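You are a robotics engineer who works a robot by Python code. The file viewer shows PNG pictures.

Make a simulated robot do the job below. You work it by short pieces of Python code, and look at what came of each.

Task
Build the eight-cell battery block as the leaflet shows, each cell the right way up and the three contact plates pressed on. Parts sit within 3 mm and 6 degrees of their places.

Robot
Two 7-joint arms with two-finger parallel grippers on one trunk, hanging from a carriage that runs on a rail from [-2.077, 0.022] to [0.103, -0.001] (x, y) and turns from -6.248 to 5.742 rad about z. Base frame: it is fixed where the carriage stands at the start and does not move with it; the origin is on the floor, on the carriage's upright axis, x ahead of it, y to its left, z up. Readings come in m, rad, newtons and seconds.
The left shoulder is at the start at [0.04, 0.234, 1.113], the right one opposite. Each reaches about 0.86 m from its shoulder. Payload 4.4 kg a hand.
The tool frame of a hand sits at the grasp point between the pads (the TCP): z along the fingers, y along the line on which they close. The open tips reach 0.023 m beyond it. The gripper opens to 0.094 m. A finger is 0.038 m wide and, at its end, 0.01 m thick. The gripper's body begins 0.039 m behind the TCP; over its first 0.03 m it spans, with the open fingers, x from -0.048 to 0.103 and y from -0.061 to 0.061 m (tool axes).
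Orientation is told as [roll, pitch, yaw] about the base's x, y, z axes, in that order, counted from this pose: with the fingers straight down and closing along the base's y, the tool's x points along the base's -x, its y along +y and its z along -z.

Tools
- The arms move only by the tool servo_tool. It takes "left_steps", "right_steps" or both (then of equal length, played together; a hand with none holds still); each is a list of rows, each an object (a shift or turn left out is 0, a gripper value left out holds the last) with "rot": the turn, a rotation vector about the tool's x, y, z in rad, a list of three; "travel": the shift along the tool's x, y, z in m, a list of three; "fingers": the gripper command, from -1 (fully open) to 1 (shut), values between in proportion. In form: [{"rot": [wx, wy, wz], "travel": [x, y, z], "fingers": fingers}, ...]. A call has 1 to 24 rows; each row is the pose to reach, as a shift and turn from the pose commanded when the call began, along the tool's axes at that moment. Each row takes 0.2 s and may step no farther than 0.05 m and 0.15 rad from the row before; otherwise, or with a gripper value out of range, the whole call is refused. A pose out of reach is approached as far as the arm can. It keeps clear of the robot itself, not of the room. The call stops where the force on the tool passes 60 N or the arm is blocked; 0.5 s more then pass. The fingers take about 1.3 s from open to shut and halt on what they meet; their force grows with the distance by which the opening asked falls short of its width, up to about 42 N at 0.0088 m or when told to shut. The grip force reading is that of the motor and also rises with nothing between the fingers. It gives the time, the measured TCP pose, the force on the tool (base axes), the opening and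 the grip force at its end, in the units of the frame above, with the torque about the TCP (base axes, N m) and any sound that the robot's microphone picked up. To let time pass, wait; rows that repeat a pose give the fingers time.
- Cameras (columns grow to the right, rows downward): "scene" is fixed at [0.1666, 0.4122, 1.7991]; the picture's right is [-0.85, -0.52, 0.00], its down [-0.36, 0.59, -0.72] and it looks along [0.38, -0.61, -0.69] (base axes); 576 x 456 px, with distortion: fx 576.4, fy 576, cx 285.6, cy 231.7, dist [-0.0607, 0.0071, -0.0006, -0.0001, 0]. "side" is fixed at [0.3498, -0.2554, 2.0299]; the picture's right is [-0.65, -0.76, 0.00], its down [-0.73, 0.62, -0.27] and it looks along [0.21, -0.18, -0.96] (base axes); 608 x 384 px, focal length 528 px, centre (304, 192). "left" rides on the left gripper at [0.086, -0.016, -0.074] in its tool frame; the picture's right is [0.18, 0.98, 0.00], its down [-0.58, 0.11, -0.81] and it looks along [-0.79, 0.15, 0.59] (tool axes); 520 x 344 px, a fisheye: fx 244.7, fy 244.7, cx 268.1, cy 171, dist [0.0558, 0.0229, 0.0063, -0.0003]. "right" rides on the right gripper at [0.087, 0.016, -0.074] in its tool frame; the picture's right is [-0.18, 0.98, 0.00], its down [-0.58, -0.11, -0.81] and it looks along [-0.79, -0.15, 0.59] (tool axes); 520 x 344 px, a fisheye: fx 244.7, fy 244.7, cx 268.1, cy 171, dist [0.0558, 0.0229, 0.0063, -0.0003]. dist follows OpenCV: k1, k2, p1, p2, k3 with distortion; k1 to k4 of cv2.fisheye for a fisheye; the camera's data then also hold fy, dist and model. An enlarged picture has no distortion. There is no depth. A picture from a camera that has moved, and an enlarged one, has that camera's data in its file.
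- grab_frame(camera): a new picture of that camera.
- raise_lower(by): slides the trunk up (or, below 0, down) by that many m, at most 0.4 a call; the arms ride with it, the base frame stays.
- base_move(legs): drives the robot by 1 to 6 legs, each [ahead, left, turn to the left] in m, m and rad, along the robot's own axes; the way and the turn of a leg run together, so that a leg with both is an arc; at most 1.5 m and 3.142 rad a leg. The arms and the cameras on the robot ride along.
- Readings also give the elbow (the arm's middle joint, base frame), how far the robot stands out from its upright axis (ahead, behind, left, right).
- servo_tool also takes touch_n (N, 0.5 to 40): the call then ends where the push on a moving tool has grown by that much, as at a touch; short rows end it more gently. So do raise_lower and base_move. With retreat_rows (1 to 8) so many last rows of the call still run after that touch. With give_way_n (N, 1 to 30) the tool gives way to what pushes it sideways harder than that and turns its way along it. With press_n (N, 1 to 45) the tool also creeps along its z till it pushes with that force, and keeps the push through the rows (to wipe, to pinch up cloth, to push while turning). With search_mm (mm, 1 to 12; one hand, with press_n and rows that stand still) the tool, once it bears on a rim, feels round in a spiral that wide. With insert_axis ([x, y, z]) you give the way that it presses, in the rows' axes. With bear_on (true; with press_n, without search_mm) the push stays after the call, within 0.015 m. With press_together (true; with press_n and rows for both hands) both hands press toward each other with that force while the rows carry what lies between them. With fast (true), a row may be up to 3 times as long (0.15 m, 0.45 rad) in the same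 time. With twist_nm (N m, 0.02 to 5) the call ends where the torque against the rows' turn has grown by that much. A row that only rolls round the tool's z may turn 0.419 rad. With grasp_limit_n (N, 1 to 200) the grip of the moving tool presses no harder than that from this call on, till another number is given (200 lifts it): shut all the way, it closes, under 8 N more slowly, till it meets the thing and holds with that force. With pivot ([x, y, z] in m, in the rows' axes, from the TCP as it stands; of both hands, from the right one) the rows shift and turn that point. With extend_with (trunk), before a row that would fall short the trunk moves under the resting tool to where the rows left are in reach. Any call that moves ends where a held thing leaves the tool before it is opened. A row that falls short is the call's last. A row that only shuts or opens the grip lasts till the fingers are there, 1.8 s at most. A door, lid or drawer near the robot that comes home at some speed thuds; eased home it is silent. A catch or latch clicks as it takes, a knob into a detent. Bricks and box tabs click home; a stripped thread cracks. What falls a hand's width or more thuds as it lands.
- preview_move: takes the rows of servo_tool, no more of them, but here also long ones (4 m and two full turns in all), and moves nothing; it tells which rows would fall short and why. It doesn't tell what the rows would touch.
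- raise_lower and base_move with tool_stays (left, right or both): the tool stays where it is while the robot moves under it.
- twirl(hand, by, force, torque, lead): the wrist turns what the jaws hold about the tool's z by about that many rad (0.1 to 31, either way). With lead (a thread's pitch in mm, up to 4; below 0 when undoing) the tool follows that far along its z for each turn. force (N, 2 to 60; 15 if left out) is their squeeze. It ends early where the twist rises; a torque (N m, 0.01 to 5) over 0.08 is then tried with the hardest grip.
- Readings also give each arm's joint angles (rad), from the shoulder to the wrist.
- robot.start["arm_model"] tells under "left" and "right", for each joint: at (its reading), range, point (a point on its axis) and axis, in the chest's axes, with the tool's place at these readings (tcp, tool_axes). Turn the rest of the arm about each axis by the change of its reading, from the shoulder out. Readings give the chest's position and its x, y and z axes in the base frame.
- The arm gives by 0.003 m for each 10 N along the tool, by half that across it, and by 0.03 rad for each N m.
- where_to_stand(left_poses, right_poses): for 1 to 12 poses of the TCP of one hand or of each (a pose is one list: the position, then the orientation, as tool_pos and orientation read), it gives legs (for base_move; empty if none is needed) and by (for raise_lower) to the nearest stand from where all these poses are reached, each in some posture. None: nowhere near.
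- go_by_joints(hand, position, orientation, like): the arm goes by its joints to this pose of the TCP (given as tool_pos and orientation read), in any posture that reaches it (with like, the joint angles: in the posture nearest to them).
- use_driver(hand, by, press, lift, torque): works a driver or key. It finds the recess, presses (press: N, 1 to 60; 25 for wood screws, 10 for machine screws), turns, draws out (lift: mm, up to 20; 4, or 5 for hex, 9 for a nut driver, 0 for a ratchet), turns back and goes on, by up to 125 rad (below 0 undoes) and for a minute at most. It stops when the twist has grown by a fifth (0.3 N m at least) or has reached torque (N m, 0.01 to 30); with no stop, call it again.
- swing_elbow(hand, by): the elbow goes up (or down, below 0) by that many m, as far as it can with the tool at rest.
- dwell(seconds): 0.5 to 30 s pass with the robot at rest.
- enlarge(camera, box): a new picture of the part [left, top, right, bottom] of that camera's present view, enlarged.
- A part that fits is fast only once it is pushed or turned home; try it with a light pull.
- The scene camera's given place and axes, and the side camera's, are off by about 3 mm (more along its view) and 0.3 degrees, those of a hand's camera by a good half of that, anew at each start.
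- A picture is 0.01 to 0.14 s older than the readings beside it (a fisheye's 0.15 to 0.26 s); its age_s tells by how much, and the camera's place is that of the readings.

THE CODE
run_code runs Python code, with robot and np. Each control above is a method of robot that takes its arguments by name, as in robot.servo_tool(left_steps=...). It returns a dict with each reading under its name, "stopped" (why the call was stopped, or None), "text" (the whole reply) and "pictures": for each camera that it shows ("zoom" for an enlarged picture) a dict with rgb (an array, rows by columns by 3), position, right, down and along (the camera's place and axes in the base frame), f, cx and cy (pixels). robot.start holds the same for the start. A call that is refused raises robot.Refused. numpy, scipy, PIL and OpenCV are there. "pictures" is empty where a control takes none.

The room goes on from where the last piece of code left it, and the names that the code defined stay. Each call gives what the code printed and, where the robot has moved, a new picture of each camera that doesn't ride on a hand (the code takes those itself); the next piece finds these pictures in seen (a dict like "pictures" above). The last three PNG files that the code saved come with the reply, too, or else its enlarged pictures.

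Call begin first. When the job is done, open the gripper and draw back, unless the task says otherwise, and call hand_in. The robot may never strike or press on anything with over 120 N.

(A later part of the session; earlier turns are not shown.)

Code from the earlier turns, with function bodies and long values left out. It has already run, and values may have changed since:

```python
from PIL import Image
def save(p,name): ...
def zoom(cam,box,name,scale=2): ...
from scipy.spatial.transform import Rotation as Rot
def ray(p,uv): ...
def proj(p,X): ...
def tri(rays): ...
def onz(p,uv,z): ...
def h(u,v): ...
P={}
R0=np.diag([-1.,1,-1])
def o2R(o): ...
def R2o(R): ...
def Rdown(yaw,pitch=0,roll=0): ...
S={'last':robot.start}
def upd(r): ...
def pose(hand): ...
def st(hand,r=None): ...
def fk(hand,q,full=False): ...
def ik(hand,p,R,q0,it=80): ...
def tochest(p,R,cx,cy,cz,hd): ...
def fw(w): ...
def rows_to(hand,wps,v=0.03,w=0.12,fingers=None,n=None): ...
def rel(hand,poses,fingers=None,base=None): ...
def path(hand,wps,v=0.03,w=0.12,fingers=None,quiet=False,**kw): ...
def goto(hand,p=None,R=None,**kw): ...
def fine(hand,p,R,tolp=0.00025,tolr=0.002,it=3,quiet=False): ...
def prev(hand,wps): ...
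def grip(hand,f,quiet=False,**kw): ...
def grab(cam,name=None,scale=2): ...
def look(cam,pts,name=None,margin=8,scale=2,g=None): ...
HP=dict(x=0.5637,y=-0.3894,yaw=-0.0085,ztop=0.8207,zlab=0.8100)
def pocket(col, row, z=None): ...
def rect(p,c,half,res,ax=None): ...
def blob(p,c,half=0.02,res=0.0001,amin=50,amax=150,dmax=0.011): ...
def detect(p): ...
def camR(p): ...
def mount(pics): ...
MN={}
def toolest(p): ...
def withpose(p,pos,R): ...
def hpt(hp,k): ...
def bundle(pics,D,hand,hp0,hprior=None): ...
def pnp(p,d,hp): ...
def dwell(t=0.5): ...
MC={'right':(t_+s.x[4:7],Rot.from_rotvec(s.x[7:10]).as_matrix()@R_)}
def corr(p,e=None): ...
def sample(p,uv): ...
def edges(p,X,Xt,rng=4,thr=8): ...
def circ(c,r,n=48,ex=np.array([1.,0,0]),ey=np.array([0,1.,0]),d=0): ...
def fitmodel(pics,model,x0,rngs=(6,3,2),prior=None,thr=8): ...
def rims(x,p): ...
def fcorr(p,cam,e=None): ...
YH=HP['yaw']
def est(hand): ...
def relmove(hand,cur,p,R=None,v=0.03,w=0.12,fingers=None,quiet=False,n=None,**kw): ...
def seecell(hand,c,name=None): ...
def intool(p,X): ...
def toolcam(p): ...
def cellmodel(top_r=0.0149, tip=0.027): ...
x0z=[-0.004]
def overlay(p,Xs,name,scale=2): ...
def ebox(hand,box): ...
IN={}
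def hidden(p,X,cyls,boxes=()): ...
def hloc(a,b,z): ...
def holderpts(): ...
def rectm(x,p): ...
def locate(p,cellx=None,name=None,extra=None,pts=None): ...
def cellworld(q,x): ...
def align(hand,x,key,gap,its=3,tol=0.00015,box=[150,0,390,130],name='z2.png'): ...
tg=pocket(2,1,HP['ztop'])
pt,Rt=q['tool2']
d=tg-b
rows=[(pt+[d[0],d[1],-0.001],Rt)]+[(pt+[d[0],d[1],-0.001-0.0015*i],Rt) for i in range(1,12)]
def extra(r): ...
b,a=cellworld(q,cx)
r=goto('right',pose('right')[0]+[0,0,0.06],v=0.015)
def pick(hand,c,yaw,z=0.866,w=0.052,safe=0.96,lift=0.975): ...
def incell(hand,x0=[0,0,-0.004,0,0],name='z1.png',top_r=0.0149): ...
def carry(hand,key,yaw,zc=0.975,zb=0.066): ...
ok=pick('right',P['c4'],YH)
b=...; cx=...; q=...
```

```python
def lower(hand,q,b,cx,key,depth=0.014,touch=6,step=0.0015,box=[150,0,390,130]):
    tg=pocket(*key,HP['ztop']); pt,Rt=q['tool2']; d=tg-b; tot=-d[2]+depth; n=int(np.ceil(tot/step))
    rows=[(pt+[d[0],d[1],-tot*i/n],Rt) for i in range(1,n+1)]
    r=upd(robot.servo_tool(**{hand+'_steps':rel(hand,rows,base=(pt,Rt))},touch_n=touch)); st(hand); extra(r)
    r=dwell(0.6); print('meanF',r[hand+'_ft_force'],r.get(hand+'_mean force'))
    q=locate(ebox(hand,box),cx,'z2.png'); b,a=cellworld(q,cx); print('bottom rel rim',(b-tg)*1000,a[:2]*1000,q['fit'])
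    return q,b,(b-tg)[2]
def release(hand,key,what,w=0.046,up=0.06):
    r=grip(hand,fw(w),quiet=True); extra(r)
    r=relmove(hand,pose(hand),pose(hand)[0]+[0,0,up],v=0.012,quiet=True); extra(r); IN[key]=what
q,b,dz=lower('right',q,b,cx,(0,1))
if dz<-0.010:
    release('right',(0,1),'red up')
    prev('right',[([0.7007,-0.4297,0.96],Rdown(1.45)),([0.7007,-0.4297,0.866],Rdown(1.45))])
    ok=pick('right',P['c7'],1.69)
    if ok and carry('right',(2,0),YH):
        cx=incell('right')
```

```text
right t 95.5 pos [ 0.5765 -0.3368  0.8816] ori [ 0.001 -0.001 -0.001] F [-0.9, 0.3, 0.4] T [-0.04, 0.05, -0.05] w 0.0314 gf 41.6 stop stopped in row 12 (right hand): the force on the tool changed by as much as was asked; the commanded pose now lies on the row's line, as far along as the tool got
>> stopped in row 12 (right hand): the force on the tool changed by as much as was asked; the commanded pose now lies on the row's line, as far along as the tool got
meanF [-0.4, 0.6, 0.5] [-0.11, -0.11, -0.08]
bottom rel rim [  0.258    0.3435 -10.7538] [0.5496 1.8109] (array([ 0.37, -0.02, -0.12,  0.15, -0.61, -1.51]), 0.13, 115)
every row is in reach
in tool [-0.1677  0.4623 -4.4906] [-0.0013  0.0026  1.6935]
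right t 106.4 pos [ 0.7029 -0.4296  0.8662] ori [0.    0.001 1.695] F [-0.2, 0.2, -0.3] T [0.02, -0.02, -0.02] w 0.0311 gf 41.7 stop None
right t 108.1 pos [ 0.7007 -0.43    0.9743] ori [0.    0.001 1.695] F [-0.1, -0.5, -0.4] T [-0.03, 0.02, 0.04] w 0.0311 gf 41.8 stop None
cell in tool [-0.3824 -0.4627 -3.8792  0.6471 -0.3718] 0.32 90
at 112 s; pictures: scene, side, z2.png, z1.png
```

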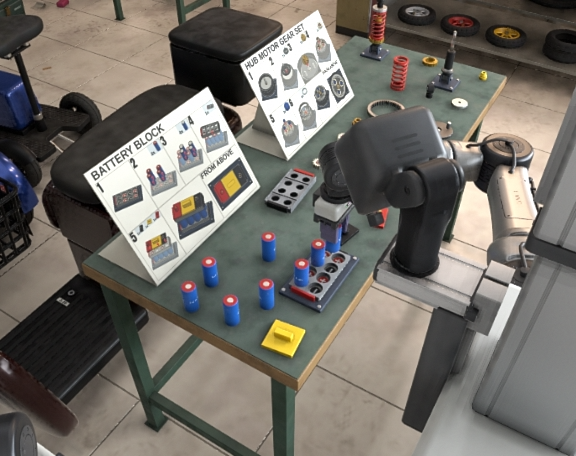

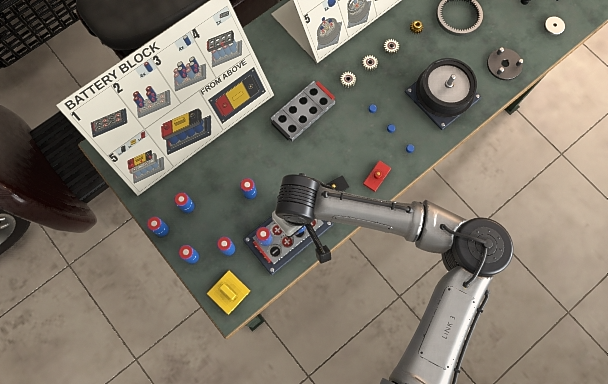

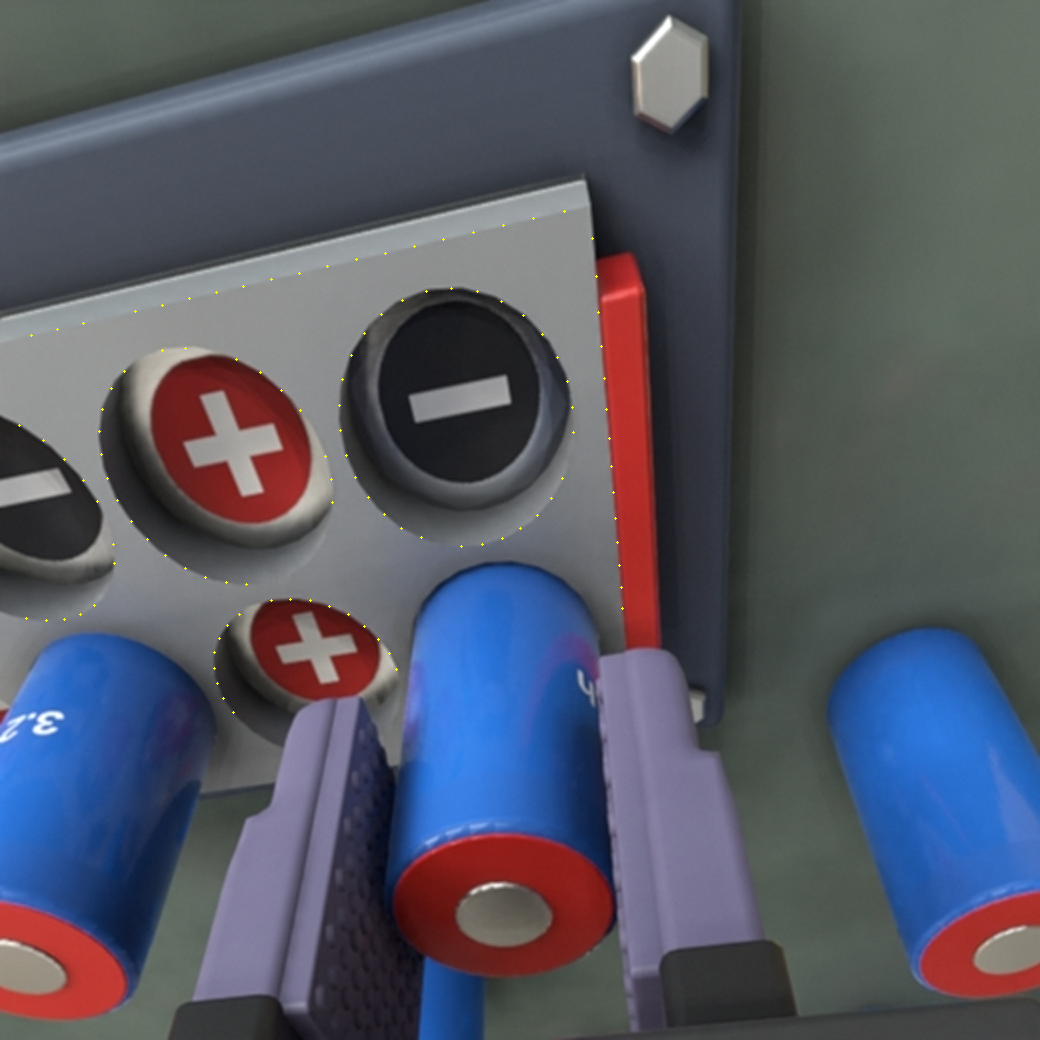

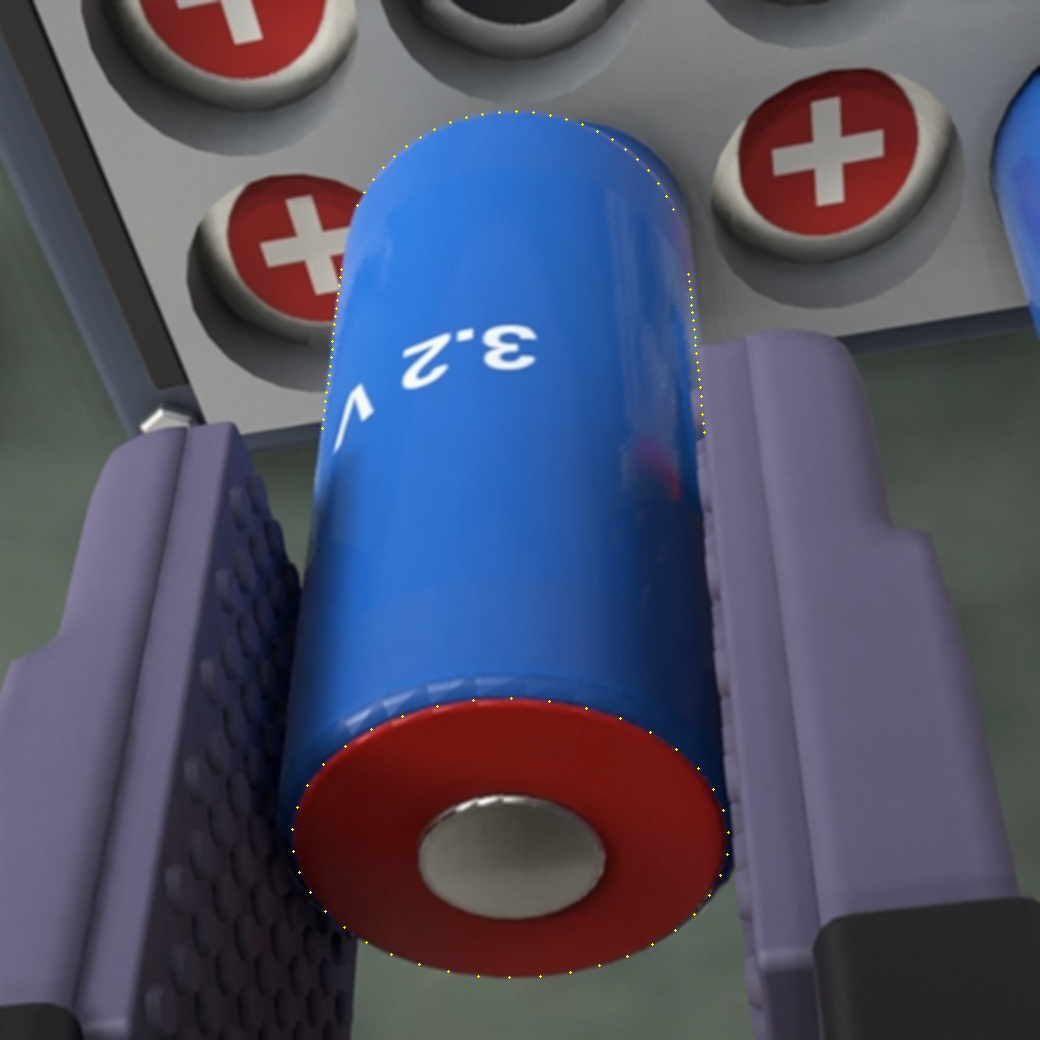

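```python
def passdown(hand,cx,key,off=(0,0),gap=0.005,box=[150,0,390,130]):
    q=locate(ebox(hand,box),cx,'z2.png'); b,a=cellworld(q,cx); pt,Rt=q['tool2']
    tg=pocket(*key,b[2])+[off[0],off[1],0]
    dR=Rot.from_rotvec(np.cross(a,[0,0,-1.])).as_matrix(); R=dR@Rt; p1=tg+dR@(pt-b)
    print('start err',(b-tg)*1000,a[:2]*1000,q['fit'])
    dz=b[2]-HP['ztop']-gap; n=int(np.ceil(dz/0.004))
    rows=[(p1,R),(p1,R)]+[(p1-[0,0,dz*i/n],R) for i in range(1,n+1)]
    r=upd(robot.servo_tool(**{hand+'_steps':rel(hand,rows,base=(pt,Rt))},touch_n=4)); extra(r); dwell(0.6)
    return not r['stopped']
if passdown('right',cx,(2,0),(-0.002,0)):
    q,b=align('right',cx,(2,0),0.003,its=2,tol=0.0006)
    q,b,dz=lower('right',q,b,cx,(2,0))
    if dz<-0.010:
        release('right',(2,0),'red up')
        ok=pick('right',P['c6'],YH)
        if ok and carry('right',(0,0),YH):
            cx=incell('right')
```

```text
start err [1.2312 0.7365 0.    ] [ 0.5286 -0.3841] (array([-0.33,  0.29, -0.74,  0.  , -1.54,  0.33]), 0.16, 189)
err mm [-0.7618  0.9946  2.4885] tilt mrad [ 0.8442 -0.3748] (array([-0.46,  0.22, -0.16,  0.57, -1.54,  0.21]), 0.11, 130)
err mm [-0.3423  0.1417 -0.0021] tilt mrad [ 0.2197 -0.5289] (array([-0.18, -0.76, -0.36,  0.12, -1.65, -0.18]), 0.11, 130)
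right t 120.9 pos [ 0.5414 -0.4093  0.8797] ori [-0.002  0.001 -0.015] F [-0.6, 0.5, 0.1] T [0.0, 0.0, -0.03] w 0.0311 gf 42.1 stop stopped in row 12 (right hand): the force on the tool changed by as much as was asked; the commanded pose now lies on the row's line, as far along as the tool got
>> stopped in row 12 (right hand): the force on the tool changed by as much as was asked; the commanded pose now lies on the row's line, as far along as the tool got
meanF [0.1, -0.2, -0.4] [-0.2, 0.34, 0.03]
bottom rel rim [  0.3912  -0.5237 -11.0607] [-0.2703 -0.8941] (array([ 0.29,  0.01, -0.58, -0.12, -1.06, -0.15]), 0.08, 109)
in tool [-0.7124  0.0493 -2.8624] [ 0.0007  0.0016 -0.0129]
right t 129.9 pos [ 0.6935 -0.383   0.8663] ori [ 0.001  0.002 -0.009] F [-0.1, 0.3, 0.4] T [0.04, 0.01, 0.0] w 0.0314 gf 42.1 stop None
right t 131.6 pos [ 0.695  -0.3831  0.9761] ori [ 0.001  0.002 -0.009] F [0.2, 0.2, -1.7] T [-0.01, 0.05, 0.01] w 0.0314 gf 42.4 stop None
cell in tool [-0.0957 -0.3923 -3.9537  1.5353 -2.3445] 0.28 98
at 134 s; pictures: scene, side, z2.png, z1.png
```

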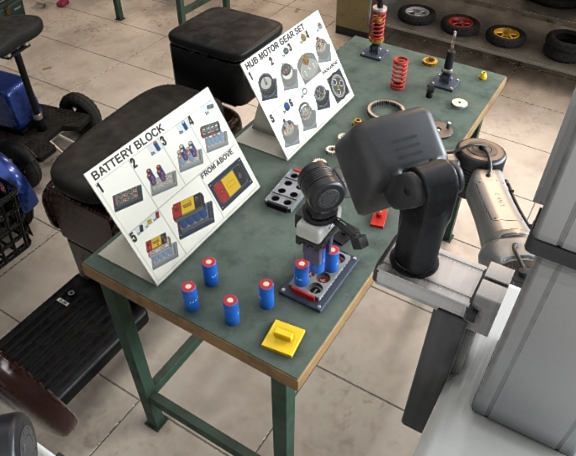

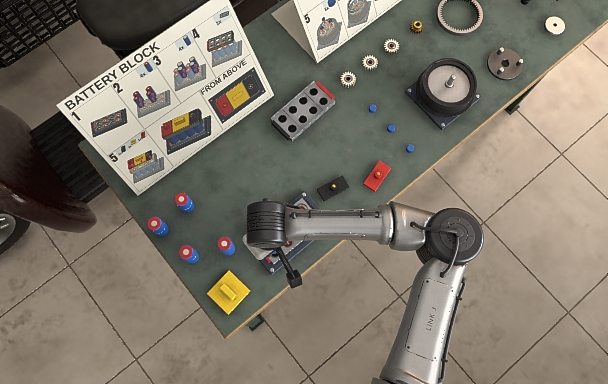

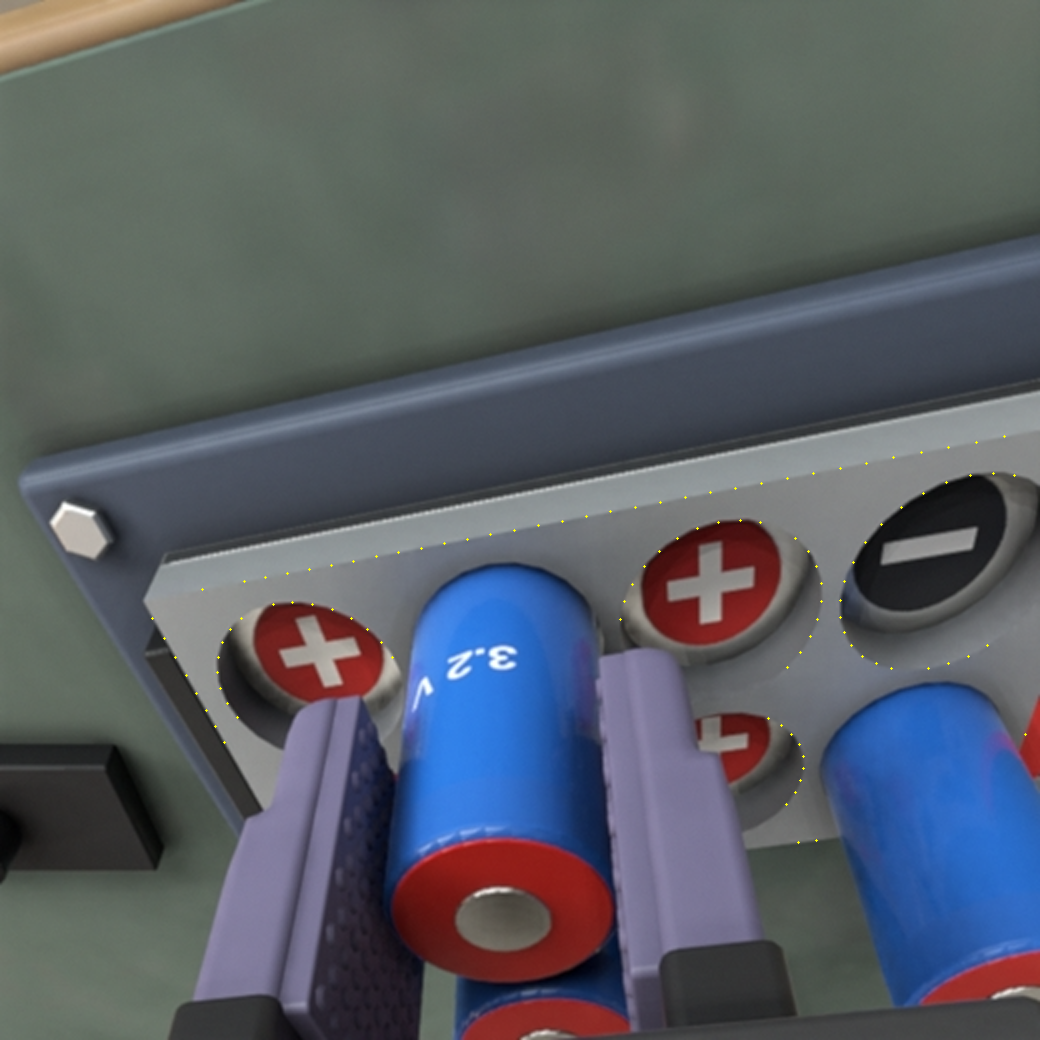

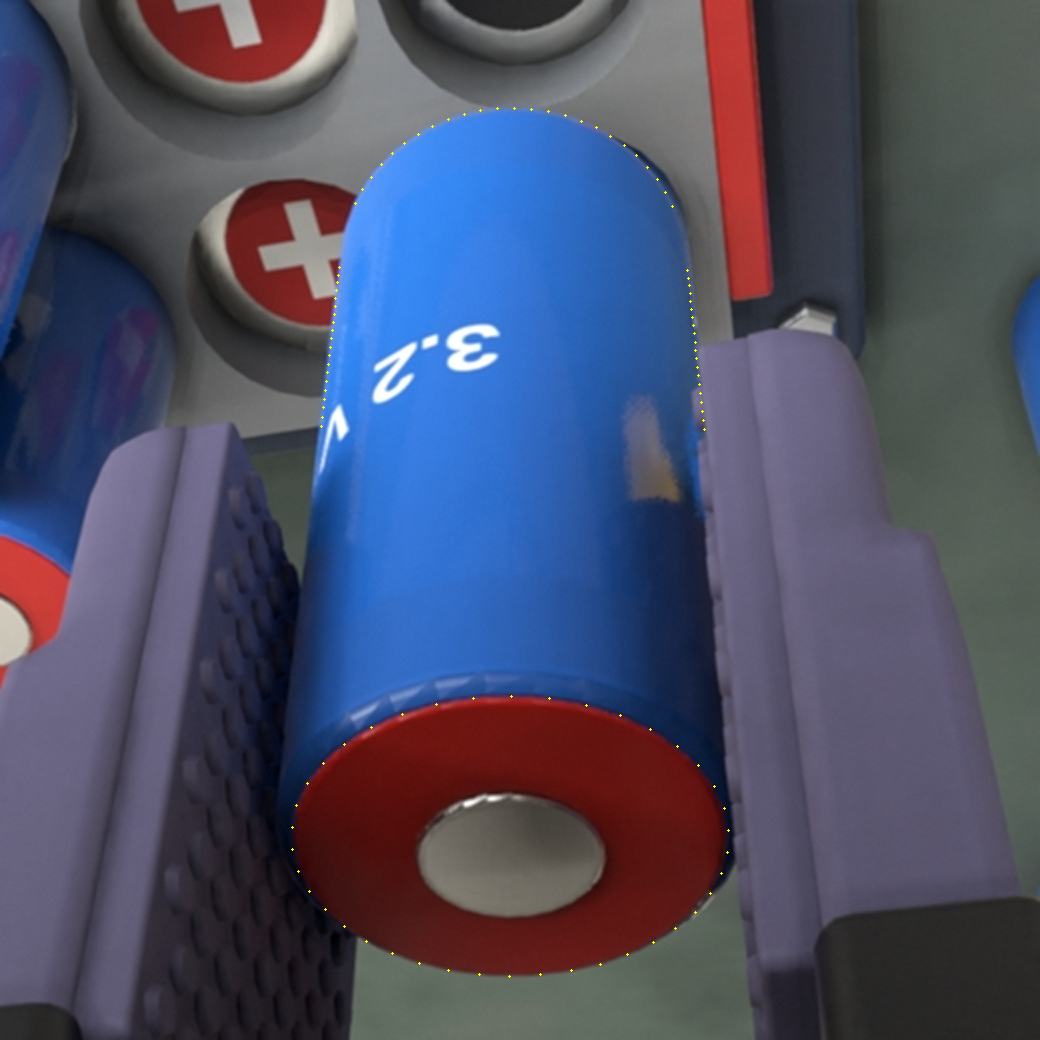

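```python
if passdown('right',cx,(0,0),(-0.002,0)):
    q,b=align('right',cx,(0,0),0.003,its=2,tol=0.0006)
    q,b,dz=lower('right',q,b,cx,(0,0))
    if dz<-0.010:
        release('right',(0,0),'red up')
        goto('right',[0.53,-0.39,0.99],Rdown(YH)); dwell(0.6)
        q=locate(look('right',[hloc(a,b,z) for a in(-.045,.045) for b in(-.085,.085) for z in (0.82,0.885)]),None,'z1.png'); print(q['fit'])
```

```text
start err [0.6366 0.699  0.    ] [ 1.1712 -3.7075] (array([-0.33,  0.02,  0.83, -0.05, -0.6 ,  0.2 ]), 0.12, 130)
err mm [-2.2535 -0.3865  3.3952] tilt mrad [ 1.6174 -3.4949] (array([ 0.42, -0.16, -0.36, -0.28, -0.24,  1.  ]), 0.05, 56)
err mm [ 0.6282 -0.6312 -0.7552] tilt mrad [ 1.9347 -4.4919] (array([-0.24,  0.59,  0.21, -0.33, -0.  ,  0.38]), 0.06, 59)
err mm [-0.2643  0.4819  0.7666] tilt mrad [-5.316   3.5863] (array([ 0.22, -0.39,  0.43, -0.45, -0.22,  0.15]), 0.05, 54)
right t 143.9 pos [ 0.5441 -0.3369  0.8792] ori [ 0.004  0.003 -0.009] F [0.2, 0.2, 0.0] T [-0.01, -0.01, 0.0] w 0.0314 gf 42.0 stop stopped in row 12 (right hand): the force on the tool changed by as much as was asked; the commanded pose now lies on the row's line, as far along as the tool got
>> stopped in row 12 (right hand): the force on the tool changed by as much as was asked; the commanded pose now lies on the row's line, as far along as the tool got
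meanF [0.9, 0.3, 0.0] [0.18, -0.2, 0.22]
bottom rel rim [ -0.0505  -0.325  -10.9175] [-3.9483  1.2469] (array([-0.66,  0.62,  0.15, -0.17,  0.03,  0.13]), 0.05, 49)
right t 148.0 pos [ 0.5297 -0.392   0.9891] ori [-0.003 -0.005 -0.017] F [-0.5, 0.0, -1.1] T [0.02, 0.05, 0.0] w 0.0465 gf 0.0 stop None
(array([-0.78,  0.95,  0.2 ,  0.96, -0.83,  0.12]), 0.14, 173)
at 149 s; pictures: scene, side, z2.png, z1.png
```

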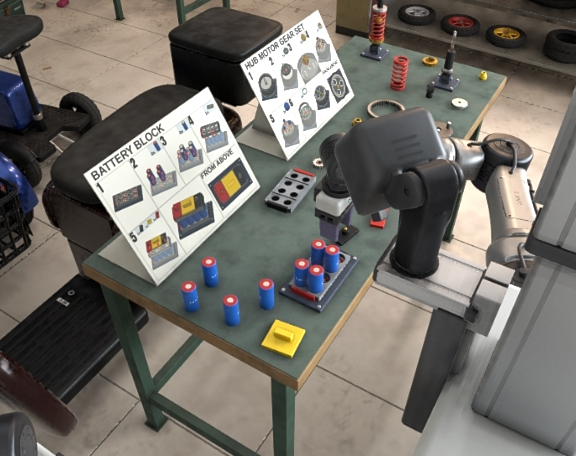

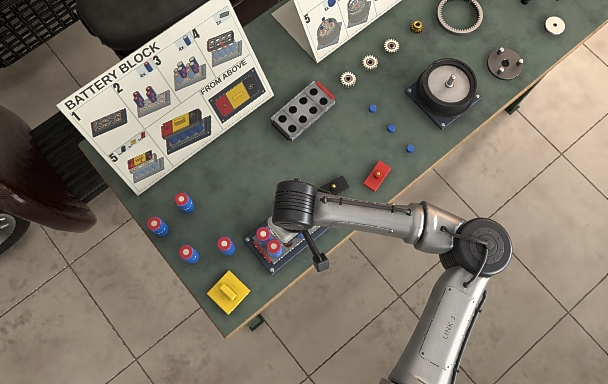

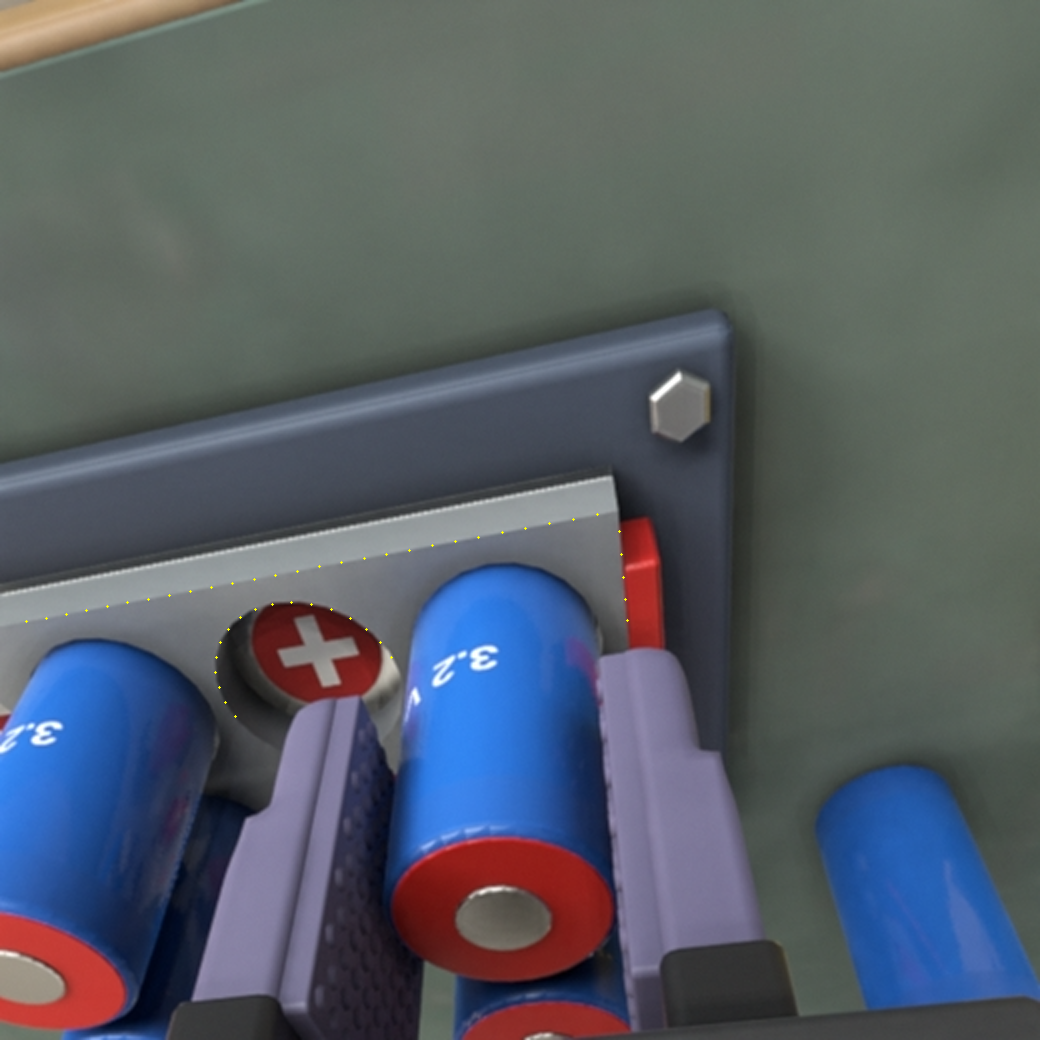

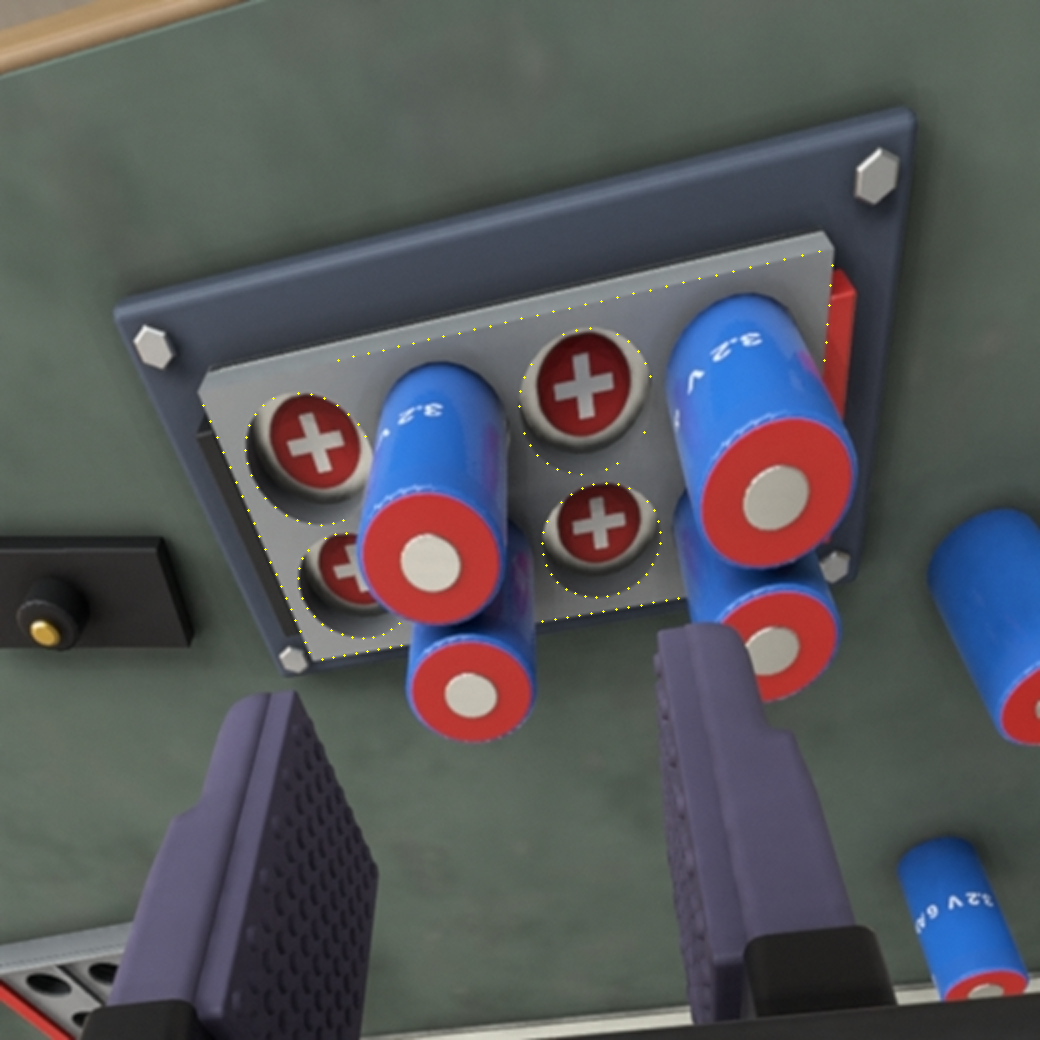

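```python
def Rz(a): return Rot.from_euler('z',a).as_matrix()
def Rx(a): return Rot.from_euler('x',a).as_matrix()
def qnow(hand): return np.array(S['last'][hand+'_joint angles'])
def reach(hand,p,R,hd,cz=1.12,q0=None,cx_=0.1):
    pc,Rc=tochest(p,R,cx_,-0.001,cz,hd); q,e=ik(hand,pc,Rc,qnow(hand) if q0 is None else q0); return q,e
for hd in (-0.45,-0.6,-0.75):
    print('heading',hd)
    for k in ['c5','c3','c1','c2']:
        q,e=reach('left',[*P[k][:2],0.866],Rdown(hd),hd); print(' ',k,np.round(q,2),round(e,4))
    for key in [(3,1),(1,1)]:
        for zz in (0.90,1.0):
            q,e=reach('right',pocket(*key,zz),Rdown(YH),hd); print(' ',key,np.round(q,2),round(e,4))
    for ah in (0.45,0.52):
        c=np.array([0.1,0,1.06])+Rz(hd)@[ah,0,0]
        RL=Rz(hd)@Rx(-np.pi/2)@R0; RR=Rz(hd)@Rx(np.pi/2)@R0
        q,e=reach('left',c-0.04*RL[:,2],RL,hd); print('  HL',c,np.round(q,2),round(e,4))
        q,e=reach('right',c-0.04*RR[:,2],RR,hd); print('  HR',np.round(q,2),round(e,4))
print(RL[:,2],RR[:,2])
```

```text
heading -0.45
  c5 [ 1.64  0.13 -1.97  1.29  1.76 -1.22  1.11] 0.0
  c3 [ 1.67  0.33 -1.99  1.43  1.73 -1.2   1.05] 0.0
  c1 [ 1.61  0.3  -1.96  1.04  1.8  -1.26  0.7 ] 0.0
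  c2 [ 1.52 -0.01 -1.93  0.53  1.85 -1.35  0.52] 0.0
  (3, 1) [ 1.34  0.54 -1.34  1.35  1.35 -1.63  0.34] 0.0001
  (3, 1) [ 1.47  0.53 -1.28  1.36  1.43 -1.79  0.36] 0.0001
  (1, 1) [ 1.33  0.47 -1.36  1.46  1.35 -1.65  0.52] 0.0002
  (1, 1) [ 1.47  0.46 -1.29  1.46  1.45 -1.8   0.54] 0.0
  HL [ 0.5052 -0.1957  1.06  ] [ 1.25  0.84 -1.35  2.06  2.75 -0.39  0.21] 0.0001
  HR [ 0.95  0.74 -0.96  2.06  2.21 -0.55  0.68] 0.0001
  HL [ 0.5682 -0.2262  1.06  ] [ 1.27  0.74 -1.34  1.81  2.81 -0.55  0.15] 0.0
  HR [ 0.98  0.63 -0.91  1.8   2.27 -0.71  0.56] 0.0
heading -0.6
  c5 [ 1.67  0.34 -2.    1.47  1.72 -1.19  1.07] 0.0
  c3 [ 1.7   0.54 -2.03  1.59  1.68 -1.18  1.  ] 0.0001
  c1 [ 1.65  0.54 -2.    1.26  1.76 -1.23  0.67] 0.0
  c2 [ 1.59  0.3  -1.96  0.91  1.82 -1.28  0.57] 0.0
  (3, 1) [ 1.37  0.3  -1.37  1.15  1.34 -1.62  0.24] 0.0001
  (3, 1) [ 1.51  0.3  -1.31  1.16  1.41 -1.76  0.25] 0.0001
  (1, 1) [ 1.36  0.25 -1.39  1.28  1.34 -1.64  0.42] 0.0001
  (1, 1) [ 1.5   0.24 -1.32  1.28  1.43 -1.77  0.43] 0.0001
  HL [ 0.4714 -0.2541  1.06  ] [ 1.25  0.84 -1.35  2.06  2.75 -0.39  0.21] 0.0001
  HR [ 0.95  0.74 -0.96  2.06  2.21 -0.55  0.68] 0.0001
  HL [ 0.5292 -0.2936  1.06  ] [ 1.27  0.74 -1.34  1.81  2.81 -0.55  0.15] 0.0
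  HR [ 0.98  0.63 -0.91  1.81  2.27 -0.71  0.56] 0.0
heading -0.75
  c5 [ 1.7   0.56 -2.03  1.63  1.67 -1.18  1.02] 0.0001
  c3 [ 1.73  0.76 -2.06  1.74  1.63 -1.18  0.93] 0.0
  c1 [ 1.69  0.78 -2.03  1.44  1.71 -1.21  0.61] 0.0
  c2 [ 1.63  0.56 -1.99  1.15  1.78 -1.24  0.55] 0.0
  (3, 1) [ 1.4   0.05 -1.4   0.91  1.33 -1.6   0.1 ] 0.0
  (3, 1) [ 1.54  0.05 -1.34  0.92  1.4  -1.73  0.11] 0.0
  (1, 1) [ 1.38  0.02 -1.41  1.07  1.33 -1.61  0.29] 0.0002
  (1, 1) [ 1.52  0.01 -1.34  1.08  1.42 -1.75  0.31] 0.0002
  HL [ 0.4293 -0.3067  1.06  ] [ 1.25  0.84 -1.35  2.06  2.75 -0.39  0.21] 0.0001
  HR [ 0.95  0.74 -0.96  2.06  2.21 -0.55  0.68] 0.0001
  HL [ 0.4805 -0.3545  1.06  ] [ 1.27  0.74 -1.34  1.81  2.81 -0.55  0.15] 0.0
  HR [ 0.98  0.63 -0.91  1.81  2.27 -0.71  0.56] 0.0
[-0.6816 -0.7317 -0.    ] [ 0.6816  0.7317 -0.    ]
at 149 s; pictures: none, as the robot has not moved
```

```python
goto('right',[0.54,-0.33,1.08],Rdown(0))
r=upd(robot.base_move(legs=[[0,0,-0.6]])); print(r['text'])
HD=float(np.arctan2(r['chest axes'][0][1],r['chest axes'][0][0])); print(HD)
prev('left',[([0.56,-0.30,1.0],Rdown(-1.0)),([0.62,-0.258,0.866],Rdown(-0.6))])
```

```text
right t 149.8 pos [ 0.5399 -0.3284  1.0828] ori [0.004 0.001 0.002] F [0.2, -0.5, -1.3] T [0.03, -0.01, 0.02] w 0.0465 gf 0.1 stop None
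t: 151.9
left_tool_pos: [0.6486, 0.0605, 1.1307]
left_orientation: [0.0, -0.001, -0.598]
left_ft_force: [0.1, 0.0, -0.4]
left_torque: [-0.01, 0.01, 0.01]
left_gripper_width: 0.0937
left_gripper_force: 0.1
left_joint angles: [2.227, 1.19, -1.888, 2.012, 1.911, -1.738, 0.812]
left_elbow: [0.5678, 0.368, 1.23]
right_tool_pos: [0.277, -0.5199, 1.081]
right_orientation: [0.007, -0.001, -0.597]
right_ft_force: [0.9, -0.5, -0.4]
right_torque: [0.0, -0.01, 0.01]
right_gripper_width: 0.0465
right_gripper_force: 0.2
right_joint angles: [1.482, 1.108, -1.127, 2.028, 1.703, -1.909, 0.934]
right_elbow: [-0.0198, -0.5915, 1.1304]
trunk travel left (down, up): [-0.271, 0.499]
robot x, y, heading: [0.1013, -0.0012, -0.595]
stands out: [0.493, 0.094, 0.647, 0.635]
chest position: [0.1002, -0.0008, 1.1333]
chest axes: [[0.8259, -0.5637, 0.0], [0.5637, 0.8259, 0.0002], [-0.0001, -0.0001, 1.0]]
-0.598903395023707
every row is in reach
at 152 s; pictures: scene, side
```

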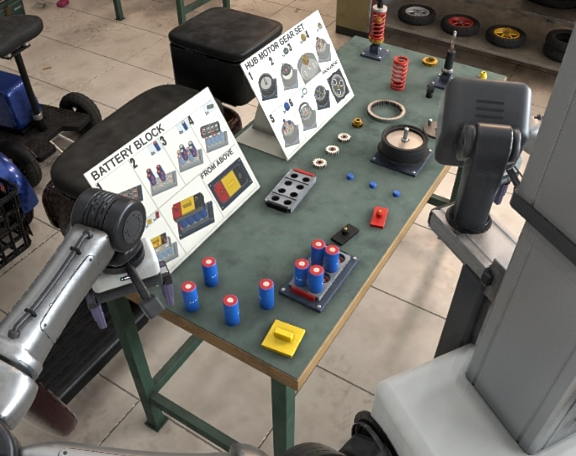

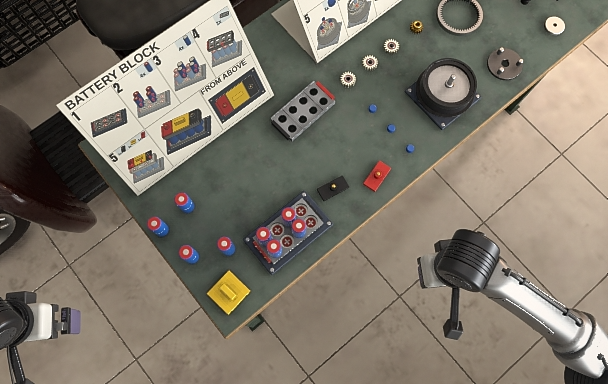

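```python
HB=[hloc(a,b,z) for a in(-.045,.045) for b in(-.085,.085) for z in (0.82,0.885)]
calL=[]
for p_,yaw in [([0.54,-0.34,0.98],-0.6),([0.53,-0.35,0.96],0.0),([0.565,-0.33,0.97],-1.3),([0.54,-0.35,0.97],-0.3)]:
    r=goto('left',p_,Rdown(yaw),fingers=fw(0.07)); extra(r)
    if r['stopped']: break
    dwell(0.6); calL.append(look('left',HB))
t_,R_,sd=mount(calL); print(t_,sd); MN['left']=(t_,R_); MC['left']=(t_,R_)
for it in range(3):
    ts=[];Rs=[]
    for p in calL:
        q=locate(p,None,'z1.png'); pt,Rt=toolest(p); print(q['fit'])
        ts.append(Rt.T@(q['position']-pt)); Rs.append(Rt.T@camR(q))
    MC['left']=(np.mean(ts,0),Rot.from_matrix(np.array(Rs)).mean().as_matrix()); print(MC['left'][0])
```

```text
left t 155.4 pos [ 0.5379 -0.34    0.98  ] ori [ 0.001  0.003 -0.601] F [-0.3, -0.2, 0.7] T [-0.02, 0.02, -0.01] w 0.0698 gf 0.0 stop None
left t 157.3 pos [ 0.5308 -0.351   0.9584] ori [ 0.004 -0.001 -0.005] F [0.4, -0.2, 0.2] T [0.02, -0.02, 0.0] w 0.0698 gf 0.1 stop None
left t 160.5 pos [ 0.5642 -0.3312  0.9699] ori [-0.001  0.    -1.3  ] F [0.4, 0.4, -0.1] T [0.02, 0.01, 0.01] w 0.0698 gf 0.0 stop None
left t 163.3 pos [ 0.5396 -0.3487  0.9711] ori [ 0.003  0.003 -0.299] F [-1.0, -0.8, -0.1] T [-0.02, 0.04, 0.0] w 0.0698 gf 0.1 stop None
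[ 0.0866 -0.0166 -0.0746] [0.0002 0.0009 0.0004]
(array([ 0.76, -0.21, -1.18, -0.52, -1.27, -0.27]), 0.06, 123)
(array([ 0.28,  0.76, -0.78,  0.27, -0.1 ,  1.01]), 0.08, 176)
(array([ 0.45,  0.91, -1.09,  0.79, -0.07,  0.07]), 0.04, 67)
(array([ 1.12,  1.41, -1.2 ,  0.48, -1.46,  2.62]), 0.07, 155)
[ 0.0864 -0.0158 -0.0734]
(array([ 0.08, -0.78, -0.13, -0.63, -0.67, -1.08]), 0.07, 123)
(array([ 0.02, -0.08,  0.24, -0.26,  0.12,  0.17]), 0.08, 175)
(array([-0.41,  0.95, -0.04,  0.75,  0.53, -0.7 ]), 0.04, 65)
(array([ 0.63,  0.64, -0.14,  0.37, -0.99,  1.79]), 0.07, 154)
[ 0.0865 -0.0158 -0.0734]
(array([ 0.09, -0.78, -0.13, -0.6 , -0.64, -1.14]), 0.06, 123)
(array([ 0.03, -0.08,  0.25, -0.23,  0.21,  0.13]), 0.08, 175)
(array([-0.41,  0.95, -0.04,  0.82,  0.54, -0.77]), 0.04, 66)
(array([ 0.64,  0.65, -0.13,  0.37, -0.89,  1.74]), 0.07, 154)
[ 0.0865 -0.0158 -0.0734]
at 164 s; pictures: scene, side, z1.png
```

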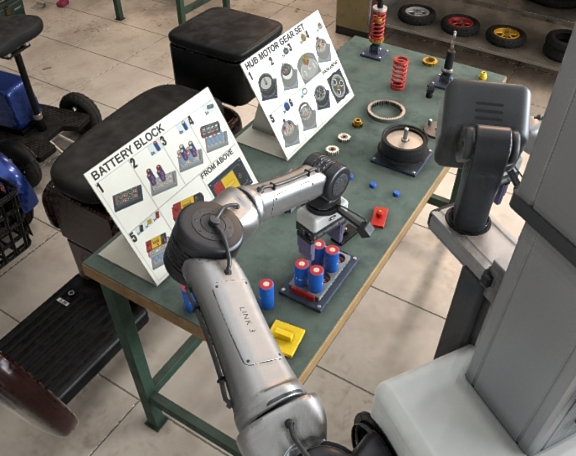

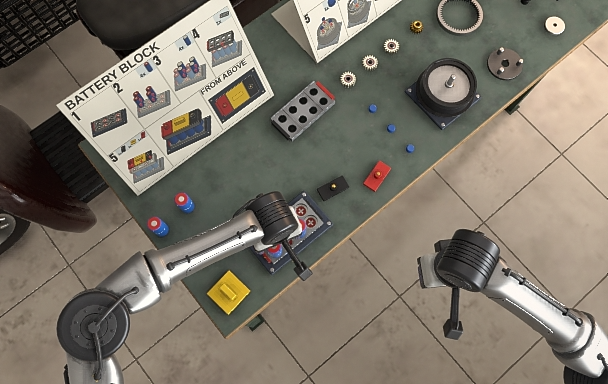

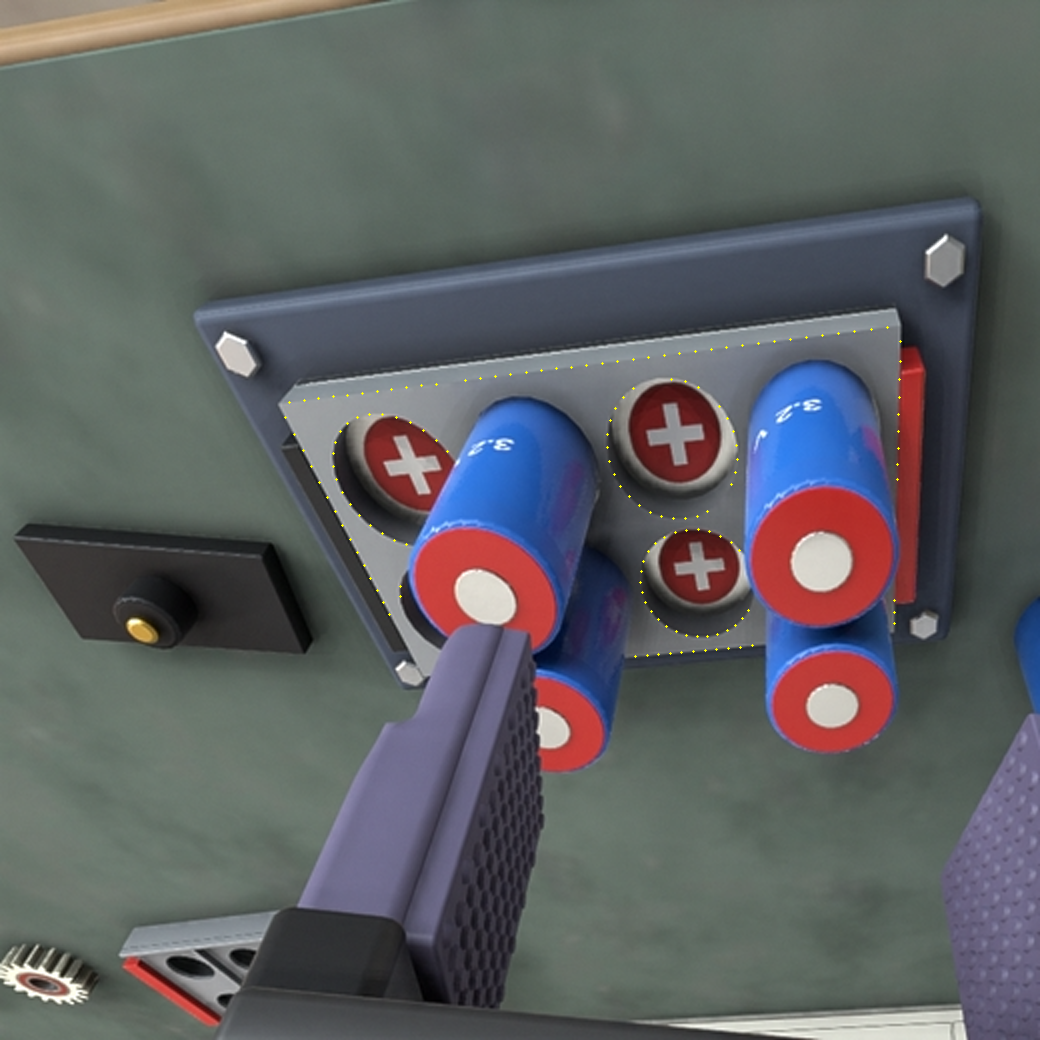

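```python
ok=pick('left',P['c5'],HD,w=0.054)
HO=np.array([0.1,0,1.06])+Rz(HD)@[0.52,0,0]
RL=Rz(HD)@Rx(-np.pi/2)@R0; RR=Rz(HD)@Rx(np.pi/2)@R0
pL=HO-0.041*RL[:,2]; pR=HO-0.041*RR[:,2]
if ok:
    prev('left',[(pL+[0,0,0.0]-0.03*RL[:,2],Rz(HD)@Rx(-np.pi/4)@R0),(pL,RL)])
    prev('right',[(pR-0.12*RR[:,2],Rz(HD)@Rx(np.pi/4)@R0),(pR-0.05*RR[:,2],RR)])
```

```text
in tool [-0.5828 -1.1452 -3.2128] [-0.0044 -0.001  -0.5981]
in tool [ 0.4091  0.6856 -4.2618] [-0.001   0.0064 -0.5979]
left t 170.9 pos [ 0.6189 -0.2577  0.8657] ori [ 0.     0.008 -0.597] F [-0.3, 0.4, -0.1] T [0.01, 0.03, 0.0] w 0.0311 gf 42.2 stop None
left t 172.6 pos [ 0.6196 -0.2574  0.9751] ori [ 0.     0.008 -0.597] F [-0.6, 0.3, -1.2] T [0.02, 0.04, 0.01] w 0.0311 gf 41.7 stop None
every row is in reach
every row is in reach
at 173 s; pictures: scene, side, z1.png
```

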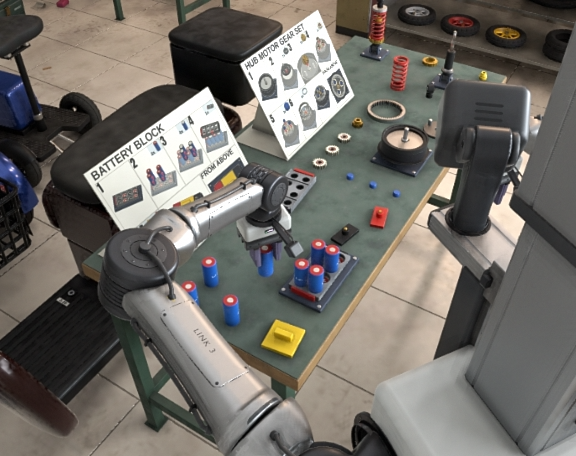

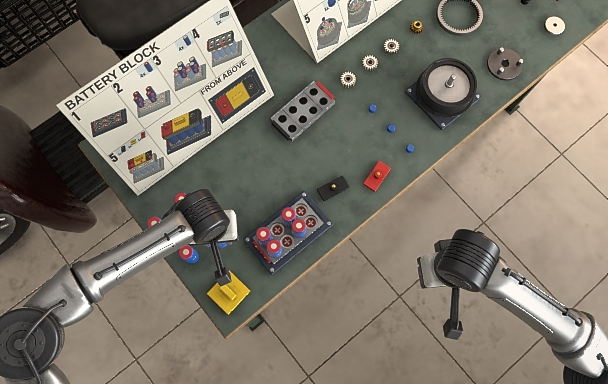

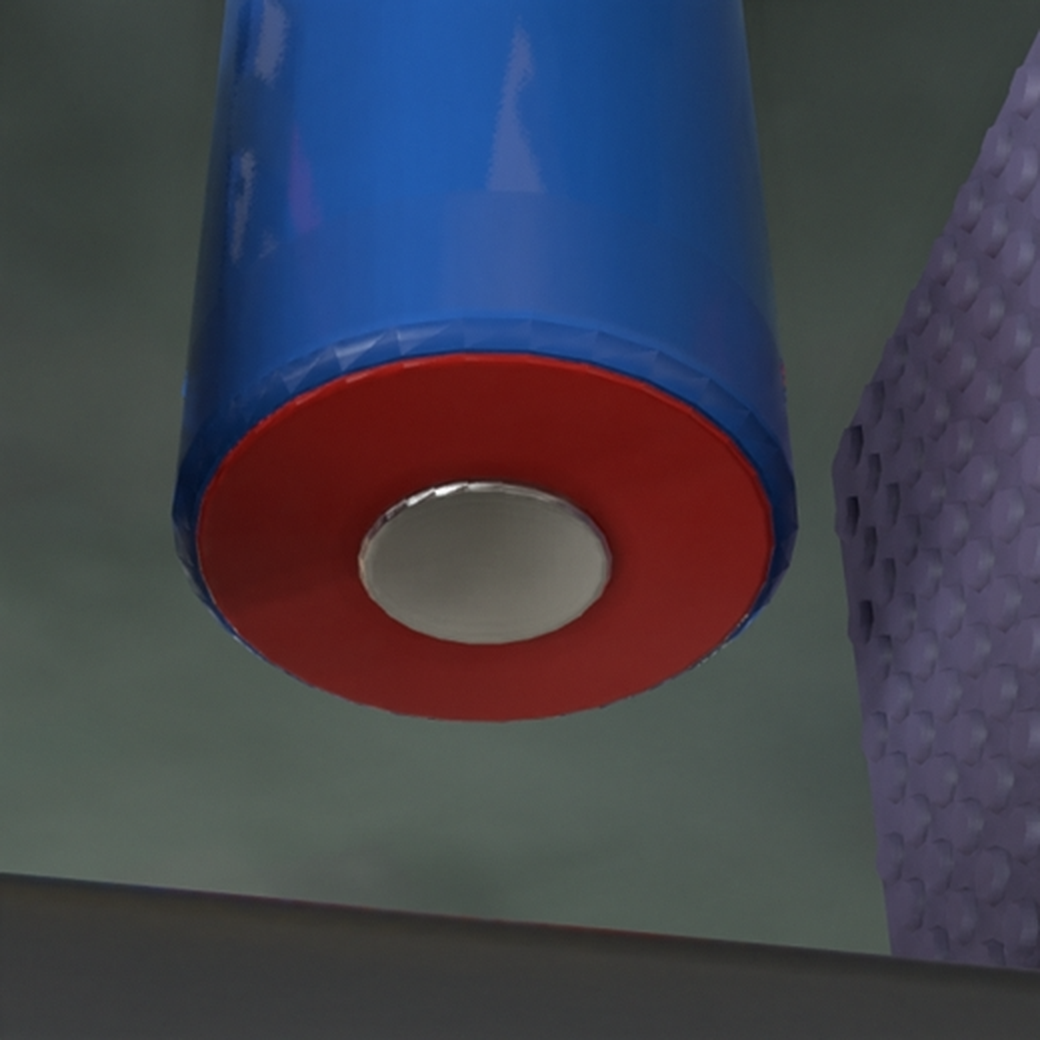

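```python
def face():
    r=path('left',[(pL-0.03*RL[:,2],Rz(HD)@Rx(-np.pi/4)@R0),(pL,RL)],w=0.1); extra(r)
    if r['stopped']: return False
    r=path('right',[(pR-0.12*RR[:,2],Rz(HD)@Rx(np.pi/4)@R0),(pR-0.08*RR[:,2],RR),(pR-0.04*RR[:,2],RR)],fingers=fw(0.052),w=0.1); extra(r)
    dwell(0.6); return not r['stopped']
face(); print(S['last']['text'])
grab('right','r.png'); p=ebox('right',[205,25,330,165]); Image.fromarray(p['rgb']).resize((1040,1040),Image.LANCZOS).save('z1.png')
prev('right',[(pR,RR)])
```

```text
left t 176.3 pos [ 0.5522 -0.2597  1.0617] ori [-1.566  0.002 -0.599] F [0.0, 0.2, -1.8] T [0.03, -0.03, 0.0] w 0.0311 gf 42.5 stop None
right t 180.3 pos [ 0.4834 -0.3598  1.0597] ori [ 1.567  0.004 -0.597] F [0.3, -0.5, -1.0] T [-0.02, 0.01, -0.02] w 0.0524 gf 0.1 stop None
t: 180.9
left_tool_pos: [0.5516, -0.2597, 1.0602]
left_orientation: [-1.566, 0.001, -0.599]
left_ft_force: [0.2, -0.4, -1.2]
left_mean force: [-0.29, 0.1, -1.69]
left_torque: [0.03, -0.04, -0.01]
left_gripper_width: 0.0311
left_gripper_force: 41.7
left_joint angles: [1.084, 0.696, -1.103, 1.799, 2.499, -0.625, 0.372]
left_elbow: [0.6171, 0.1946, 1.0045]
right_tool_pos: [0.4834, -0.3588, 1.0605]
right_orientation: [1.567, 0.004, -0.597]
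right_ft_force: [-0.6, 0.1, -0.5]
right_mean force: [-0.1, -0.07, -0.03]
right_torque: [-0.01, 0.0, 0.02]
right_gripper_width: 0.0524
right_gripper_force: 0.1
right_joint angles: [0.848, 0.646, -0.74, 1.803, 2.232, -0.852, 0.567]
right_elbow: [0.0899, -0.5298, 0.9431]
trunk travel left (down, up): [-0.271, 0.499]
robot x, y, heading: [0.1012, -0.0011, -0.595]
stands out: [0.578, 0.094, 0.533, 0.527]
chest position: [0.0988, -0.0011, 1.1342]
chest axes: [[0.8257, -0.5641, -0.0001], [0.5641, 0.8257, 0.0], [0.0001, 0.0, 1.0]]
every row is in reach
at 181 s; pictures: scene, side, r.png, z1.png
```

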